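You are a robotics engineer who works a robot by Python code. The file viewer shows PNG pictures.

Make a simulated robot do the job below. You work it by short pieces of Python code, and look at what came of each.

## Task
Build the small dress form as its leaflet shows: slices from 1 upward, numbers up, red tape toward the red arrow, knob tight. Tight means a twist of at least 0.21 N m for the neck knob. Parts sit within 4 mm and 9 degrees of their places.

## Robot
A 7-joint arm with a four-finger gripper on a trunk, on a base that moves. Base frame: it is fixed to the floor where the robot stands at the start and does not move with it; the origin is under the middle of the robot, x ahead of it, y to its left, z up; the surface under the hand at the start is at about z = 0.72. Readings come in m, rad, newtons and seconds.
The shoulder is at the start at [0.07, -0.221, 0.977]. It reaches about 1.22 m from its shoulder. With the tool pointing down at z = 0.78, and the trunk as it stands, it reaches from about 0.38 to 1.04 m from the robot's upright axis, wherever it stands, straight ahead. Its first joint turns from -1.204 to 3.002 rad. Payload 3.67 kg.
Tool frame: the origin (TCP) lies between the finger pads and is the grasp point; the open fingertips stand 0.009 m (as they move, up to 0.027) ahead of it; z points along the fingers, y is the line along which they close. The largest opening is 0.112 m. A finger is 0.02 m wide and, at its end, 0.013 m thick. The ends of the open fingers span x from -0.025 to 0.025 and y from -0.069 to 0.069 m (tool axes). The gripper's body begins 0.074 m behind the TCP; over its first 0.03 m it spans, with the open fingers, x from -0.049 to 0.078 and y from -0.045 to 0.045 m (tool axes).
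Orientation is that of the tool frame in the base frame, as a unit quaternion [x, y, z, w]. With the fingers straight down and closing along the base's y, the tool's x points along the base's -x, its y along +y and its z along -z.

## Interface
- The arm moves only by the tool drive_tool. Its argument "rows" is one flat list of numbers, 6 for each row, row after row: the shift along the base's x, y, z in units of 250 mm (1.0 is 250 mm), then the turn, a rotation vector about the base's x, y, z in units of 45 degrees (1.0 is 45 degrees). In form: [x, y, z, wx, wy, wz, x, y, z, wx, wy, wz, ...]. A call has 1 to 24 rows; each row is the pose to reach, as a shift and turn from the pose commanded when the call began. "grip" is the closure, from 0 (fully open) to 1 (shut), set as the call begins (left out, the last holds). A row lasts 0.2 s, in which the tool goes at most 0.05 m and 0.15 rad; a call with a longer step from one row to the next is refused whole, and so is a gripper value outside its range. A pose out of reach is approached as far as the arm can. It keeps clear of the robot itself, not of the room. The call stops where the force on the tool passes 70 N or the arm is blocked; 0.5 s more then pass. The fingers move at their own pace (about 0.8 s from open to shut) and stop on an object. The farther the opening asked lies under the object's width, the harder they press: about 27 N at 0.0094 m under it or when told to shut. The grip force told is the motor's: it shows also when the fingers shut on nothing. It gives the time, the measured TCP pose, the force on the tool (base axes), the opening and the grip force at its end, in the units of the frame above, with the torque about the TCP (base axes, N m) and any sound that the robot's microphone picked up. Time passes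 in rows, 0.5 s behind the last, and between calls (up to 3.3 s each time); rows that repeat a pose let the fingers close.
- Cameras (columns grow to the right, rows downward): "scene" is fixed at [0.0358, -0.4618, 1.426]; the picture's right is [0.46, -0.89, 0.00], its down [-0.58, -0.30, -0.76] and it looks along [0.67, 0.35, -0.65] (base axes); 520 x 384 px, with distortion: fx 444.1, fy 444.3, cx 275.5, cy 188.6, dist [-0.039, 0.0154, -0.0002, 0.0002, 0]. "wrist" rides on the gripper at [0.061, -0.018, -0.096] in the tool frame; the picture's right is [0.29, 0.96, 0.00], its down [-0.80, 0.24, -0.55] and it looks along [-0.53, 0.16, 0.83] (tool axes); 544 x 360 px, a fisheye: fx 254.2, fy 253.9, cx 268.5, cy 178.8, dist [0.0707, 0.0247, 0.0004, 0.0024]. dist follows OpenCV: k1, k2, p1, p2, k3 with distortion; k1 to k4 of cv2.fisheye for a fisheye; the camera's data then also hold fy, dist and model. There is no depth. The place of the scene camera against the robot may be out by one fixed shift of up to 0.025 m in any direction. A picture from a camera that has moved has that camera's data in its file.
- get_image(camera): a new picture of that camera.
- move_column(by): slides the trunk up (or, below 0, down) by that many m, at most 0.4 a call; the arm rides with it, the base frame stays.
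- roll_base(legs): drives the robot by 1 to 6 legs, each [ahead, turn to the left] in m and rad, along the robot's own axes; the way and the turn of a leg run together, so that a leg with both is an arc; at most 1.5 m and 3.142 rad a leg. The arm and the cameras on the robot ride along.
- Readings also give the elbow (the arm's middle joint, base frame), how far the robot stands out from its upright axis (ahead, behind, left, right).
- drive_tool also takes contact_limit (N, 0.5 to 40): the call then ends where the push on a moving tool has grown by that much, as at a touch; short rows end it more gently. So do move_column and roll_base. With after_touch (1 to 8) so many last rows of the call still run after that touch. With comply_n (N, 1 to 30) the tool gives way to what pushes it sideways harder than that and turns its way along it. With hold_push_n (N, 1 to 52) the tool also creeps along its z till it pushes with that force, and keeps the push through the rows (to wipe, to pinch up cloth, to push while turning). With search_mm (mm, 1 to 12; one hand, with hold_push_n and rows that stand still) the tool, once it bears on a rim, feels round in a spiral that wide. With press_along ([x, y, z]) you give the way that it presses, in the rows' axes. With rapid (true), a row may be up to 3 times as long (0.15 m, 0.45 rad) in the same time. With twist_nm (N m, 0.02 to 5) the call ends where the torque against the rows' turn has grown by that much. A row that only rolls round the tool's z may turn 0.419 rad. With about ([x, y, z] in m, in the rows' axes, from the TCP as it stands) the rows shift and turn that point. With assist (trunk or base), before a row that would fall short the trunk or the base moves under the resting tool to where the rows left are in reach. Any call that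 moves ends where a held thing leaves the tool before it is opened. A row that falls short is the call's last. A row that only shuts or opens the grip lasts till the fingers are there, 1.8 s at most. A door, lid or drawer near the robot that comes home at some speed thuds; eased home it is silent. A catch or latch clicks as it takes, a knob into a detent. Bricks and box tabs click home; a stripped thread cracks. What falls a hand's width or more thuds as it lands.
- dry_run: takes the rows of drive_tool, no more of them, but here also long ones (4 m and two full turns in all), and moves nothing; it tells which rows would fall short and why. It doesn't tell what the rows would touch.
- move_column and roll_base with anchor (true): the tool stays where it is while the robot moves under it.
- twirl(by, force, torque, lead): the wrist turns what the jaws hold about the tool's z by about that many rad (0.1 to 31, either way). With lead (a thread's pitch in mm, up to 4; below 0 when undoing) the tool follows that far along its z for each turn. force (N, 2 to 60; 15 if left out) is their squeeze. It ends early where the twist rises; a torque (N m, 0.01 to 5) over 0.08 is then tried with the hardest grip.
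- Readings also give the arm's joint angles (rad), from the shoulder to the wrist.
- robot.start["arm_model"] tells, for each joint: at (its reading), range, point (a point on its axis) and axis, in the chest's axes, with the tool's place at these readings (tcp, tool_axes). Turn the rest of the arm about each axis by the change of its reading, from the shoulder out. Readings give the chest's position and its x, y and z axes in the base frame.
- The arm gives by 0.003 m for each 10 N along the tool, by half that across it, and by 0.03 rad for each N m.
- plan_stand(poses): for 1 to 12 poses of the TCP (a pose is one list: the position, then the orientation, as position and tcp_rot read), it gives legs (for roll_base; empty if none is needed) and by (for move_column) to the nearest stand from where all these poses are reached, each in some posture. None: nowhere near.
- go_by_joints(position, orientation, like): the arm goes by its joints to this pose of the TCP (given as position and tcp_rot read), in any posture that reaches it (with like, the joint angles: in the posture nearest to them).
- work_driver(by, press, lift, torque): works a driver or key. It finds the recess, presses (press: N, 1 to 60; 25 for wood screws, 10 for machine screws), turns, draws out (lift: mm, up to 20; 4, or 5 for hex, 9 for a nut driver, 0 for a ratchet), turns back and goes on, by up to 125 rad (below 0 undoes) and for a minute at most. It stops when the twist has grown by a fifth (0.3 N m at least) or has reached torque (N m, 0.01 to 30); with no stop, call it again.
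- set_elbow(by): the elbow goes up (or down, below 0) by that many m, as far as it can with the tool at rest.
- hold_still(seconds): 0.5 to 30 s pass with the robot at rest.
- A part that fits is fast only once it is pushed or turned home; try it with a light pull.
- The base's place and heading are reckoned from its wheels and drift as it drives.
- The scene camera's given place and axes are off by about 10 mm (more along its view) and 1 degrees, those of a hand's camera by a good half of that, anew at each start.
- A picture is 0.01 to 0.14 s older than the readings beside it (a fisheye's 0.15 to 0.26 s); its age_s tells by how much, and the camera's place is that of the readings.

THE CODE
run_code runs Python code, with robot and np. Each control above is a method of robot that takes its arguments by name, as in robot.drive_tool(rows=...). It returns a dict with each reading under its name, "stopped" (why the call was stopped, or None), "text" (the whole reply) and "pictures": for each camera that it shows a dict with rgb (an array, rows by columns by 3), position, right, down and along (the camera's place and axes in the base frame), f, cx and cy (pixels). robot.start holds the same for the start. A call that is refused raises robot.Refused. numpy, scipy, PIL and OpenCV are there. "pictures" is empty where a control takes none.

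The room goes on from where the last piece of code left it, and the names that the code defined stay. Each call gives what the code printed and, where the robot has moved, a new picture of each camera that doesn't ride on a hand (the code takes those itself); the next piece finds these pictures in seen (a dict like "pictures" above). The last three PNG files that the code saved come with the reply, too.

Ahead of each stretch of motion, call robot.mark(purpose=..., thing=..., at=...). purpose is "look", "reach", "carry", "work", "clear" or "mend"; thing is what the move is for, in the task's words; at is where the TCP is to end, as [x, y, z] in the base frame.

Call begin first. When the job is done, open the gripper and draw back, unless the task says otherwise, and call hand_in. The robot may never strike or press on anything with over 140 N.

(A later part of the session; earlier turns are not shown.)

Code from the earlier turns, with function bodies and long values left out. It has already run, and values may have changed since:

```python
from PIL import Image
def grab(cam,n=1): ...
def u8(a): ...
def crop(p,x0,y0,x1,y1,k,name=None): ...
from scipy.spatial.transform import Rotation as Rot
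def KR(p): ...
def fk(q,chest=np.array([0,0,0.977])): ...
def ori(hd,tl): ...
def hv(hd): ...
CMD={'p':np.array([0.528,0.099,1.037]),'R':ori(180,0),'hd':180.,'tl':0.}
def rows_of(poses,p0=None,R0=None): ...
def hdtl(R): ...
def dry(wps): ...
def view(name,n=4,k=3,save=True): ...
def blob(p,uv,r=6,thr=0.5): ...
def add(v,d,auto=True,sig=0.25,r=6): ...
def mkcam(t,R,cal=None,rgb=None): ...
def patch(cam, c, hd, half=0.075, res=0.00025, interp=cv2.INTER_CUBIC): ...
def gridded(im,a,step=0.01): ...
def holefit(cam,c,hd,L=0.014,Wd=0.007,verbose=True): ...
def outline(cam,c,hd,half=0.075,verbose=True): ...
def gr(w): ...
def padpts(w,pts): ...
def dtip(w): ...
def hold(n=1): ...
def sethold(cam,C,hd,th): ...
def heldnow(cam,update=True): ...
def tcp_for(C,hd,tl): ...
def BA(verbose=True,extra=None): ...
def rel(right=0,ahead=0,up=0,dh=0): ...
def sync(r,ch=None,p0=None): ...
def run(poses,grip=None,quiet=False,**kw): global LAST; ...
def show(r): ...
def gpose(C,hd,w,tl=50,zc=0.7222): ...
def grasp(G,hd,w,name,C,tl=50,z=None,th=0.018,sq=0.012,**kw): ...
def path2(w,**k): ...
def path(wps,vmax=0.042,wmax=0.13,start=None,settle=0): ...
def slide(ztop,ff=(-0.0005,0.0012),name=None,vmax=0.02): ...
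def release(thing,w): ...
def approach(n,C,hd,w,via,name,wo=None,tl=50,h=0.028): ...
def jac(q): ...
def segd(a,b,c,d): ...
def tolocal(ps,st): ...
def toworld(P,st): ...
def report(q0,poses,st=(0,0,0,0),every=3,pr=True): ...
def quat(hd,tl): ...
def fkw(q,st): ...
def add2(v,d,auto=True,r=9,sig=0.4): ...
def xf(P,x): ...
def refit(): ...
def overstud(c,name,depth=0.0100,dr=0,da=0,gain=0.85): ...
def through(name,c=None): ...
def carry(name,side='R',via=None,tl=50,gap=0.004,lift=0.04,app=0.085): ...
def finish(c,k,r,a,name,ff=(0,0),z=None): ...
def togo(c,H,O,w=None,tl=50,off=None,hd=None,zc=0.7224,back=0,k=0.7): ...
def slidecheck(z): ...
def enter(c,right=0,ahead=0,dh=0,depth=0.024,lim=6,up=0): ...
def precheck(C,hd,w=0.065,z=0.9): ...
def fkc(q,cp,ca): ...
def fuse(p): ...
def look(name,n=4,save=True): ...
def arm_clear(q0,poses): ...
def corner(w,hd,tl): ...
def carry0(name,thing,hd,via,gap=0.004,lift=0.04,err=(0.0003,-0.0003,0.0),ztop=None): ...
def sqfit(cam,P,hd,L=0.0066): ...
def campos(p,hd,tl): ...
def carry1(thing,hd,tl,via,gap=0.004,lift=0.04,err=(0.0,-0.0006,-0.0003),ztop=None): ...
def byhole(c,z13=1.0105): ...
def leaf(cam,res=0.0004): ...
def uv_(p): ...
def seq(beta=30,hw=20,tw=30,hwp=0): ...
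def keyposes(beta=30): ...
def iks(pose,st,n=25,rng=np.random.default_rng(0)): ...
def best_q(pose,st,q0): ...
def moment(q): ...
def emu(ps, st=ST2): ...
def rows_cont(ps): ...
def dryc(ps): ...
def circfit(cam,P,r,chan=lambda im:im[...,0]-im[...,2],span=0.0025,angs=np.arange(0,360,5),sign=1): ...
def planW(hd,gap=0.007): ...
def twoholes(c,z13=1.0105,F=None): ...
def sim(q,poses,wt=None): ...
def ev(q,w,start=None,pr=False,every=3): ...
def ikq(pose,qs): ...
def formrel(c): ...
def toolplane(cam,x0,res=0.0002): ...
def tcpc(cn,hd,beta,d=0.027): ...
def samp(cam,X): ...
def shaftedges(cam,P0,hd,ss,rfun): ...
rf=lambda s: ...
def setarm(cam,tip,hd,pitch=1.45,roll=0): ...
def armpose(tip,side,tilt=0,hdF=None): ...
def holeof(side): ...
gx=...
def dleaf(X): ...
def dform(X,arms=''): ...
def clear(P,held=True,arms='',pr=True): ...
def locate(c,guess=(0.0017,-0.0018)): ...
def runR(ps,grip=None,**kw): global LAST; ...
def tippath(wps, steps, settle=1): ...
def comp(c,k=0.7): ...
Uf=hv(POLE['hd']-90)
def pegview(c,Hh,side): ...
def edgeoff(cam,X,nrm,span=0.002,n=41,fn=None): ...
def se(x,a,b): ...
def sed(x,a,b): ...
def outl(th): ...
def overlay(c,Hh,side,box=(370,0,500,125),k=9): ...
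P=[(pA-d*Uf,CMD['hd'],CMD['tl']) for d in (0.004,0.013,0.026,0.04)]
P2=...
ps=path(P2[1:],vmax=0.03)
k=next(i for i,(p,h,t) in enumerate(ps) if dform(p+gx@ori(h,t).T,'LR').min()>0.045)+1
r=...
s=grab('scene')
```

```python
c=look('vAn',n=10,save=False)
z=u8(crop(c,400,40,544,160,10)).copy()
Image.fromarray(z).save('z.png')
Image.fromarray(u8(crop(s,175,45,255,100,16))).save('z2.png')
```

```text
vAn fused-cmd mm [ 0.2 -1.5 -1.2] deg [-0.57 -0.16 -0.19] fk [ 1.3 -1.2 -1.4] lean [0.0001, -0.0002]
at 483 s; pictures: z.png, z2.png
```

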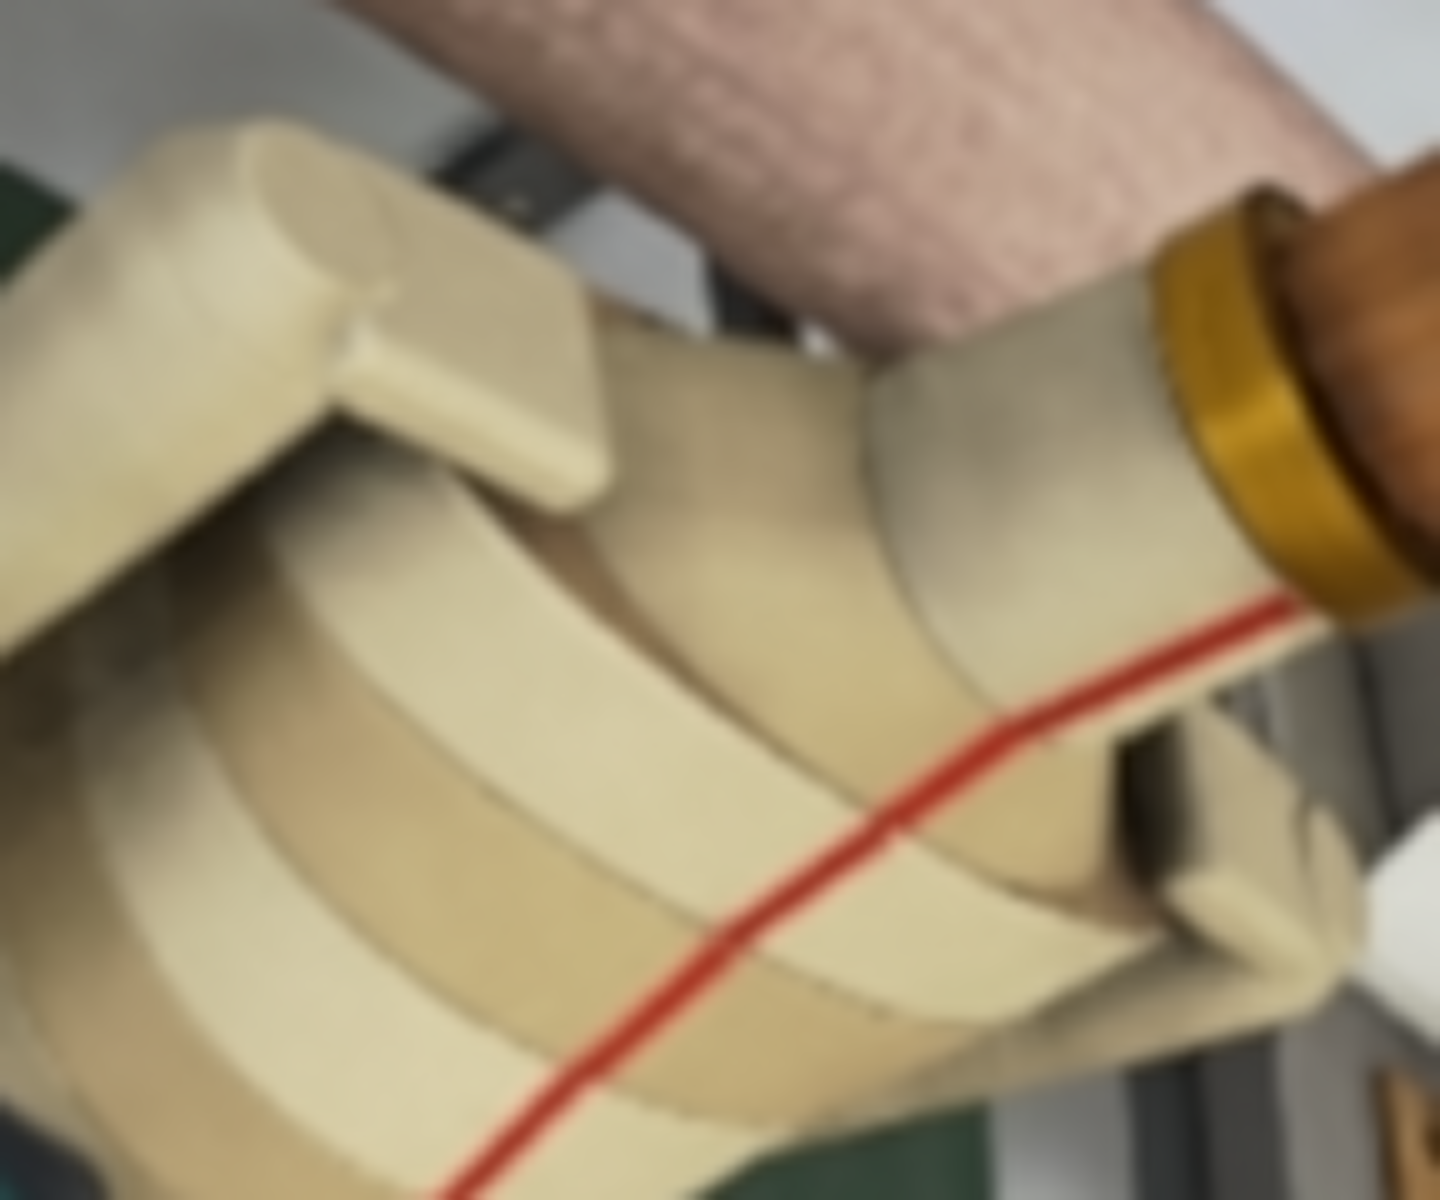

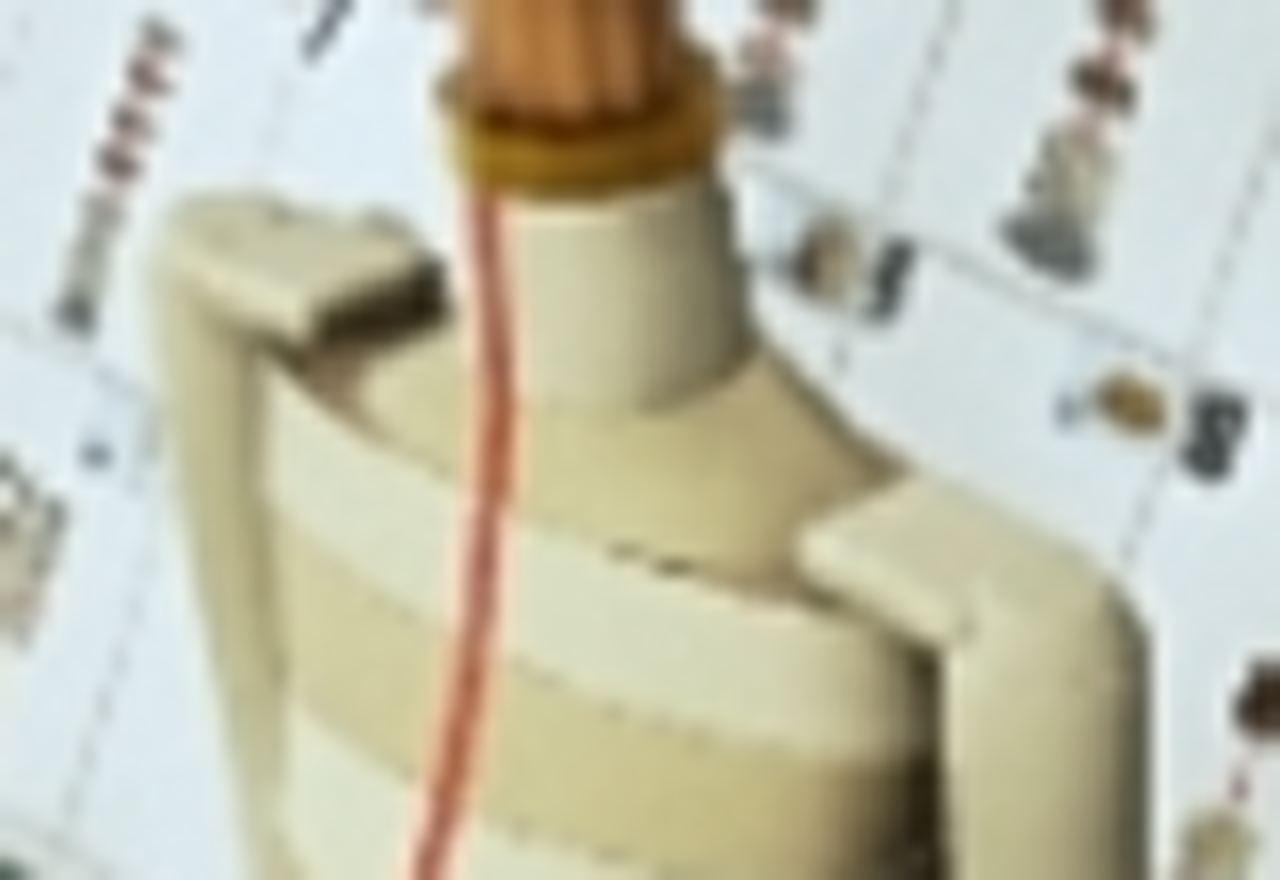

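Request:
hand_in()

```text
Handed in.
```

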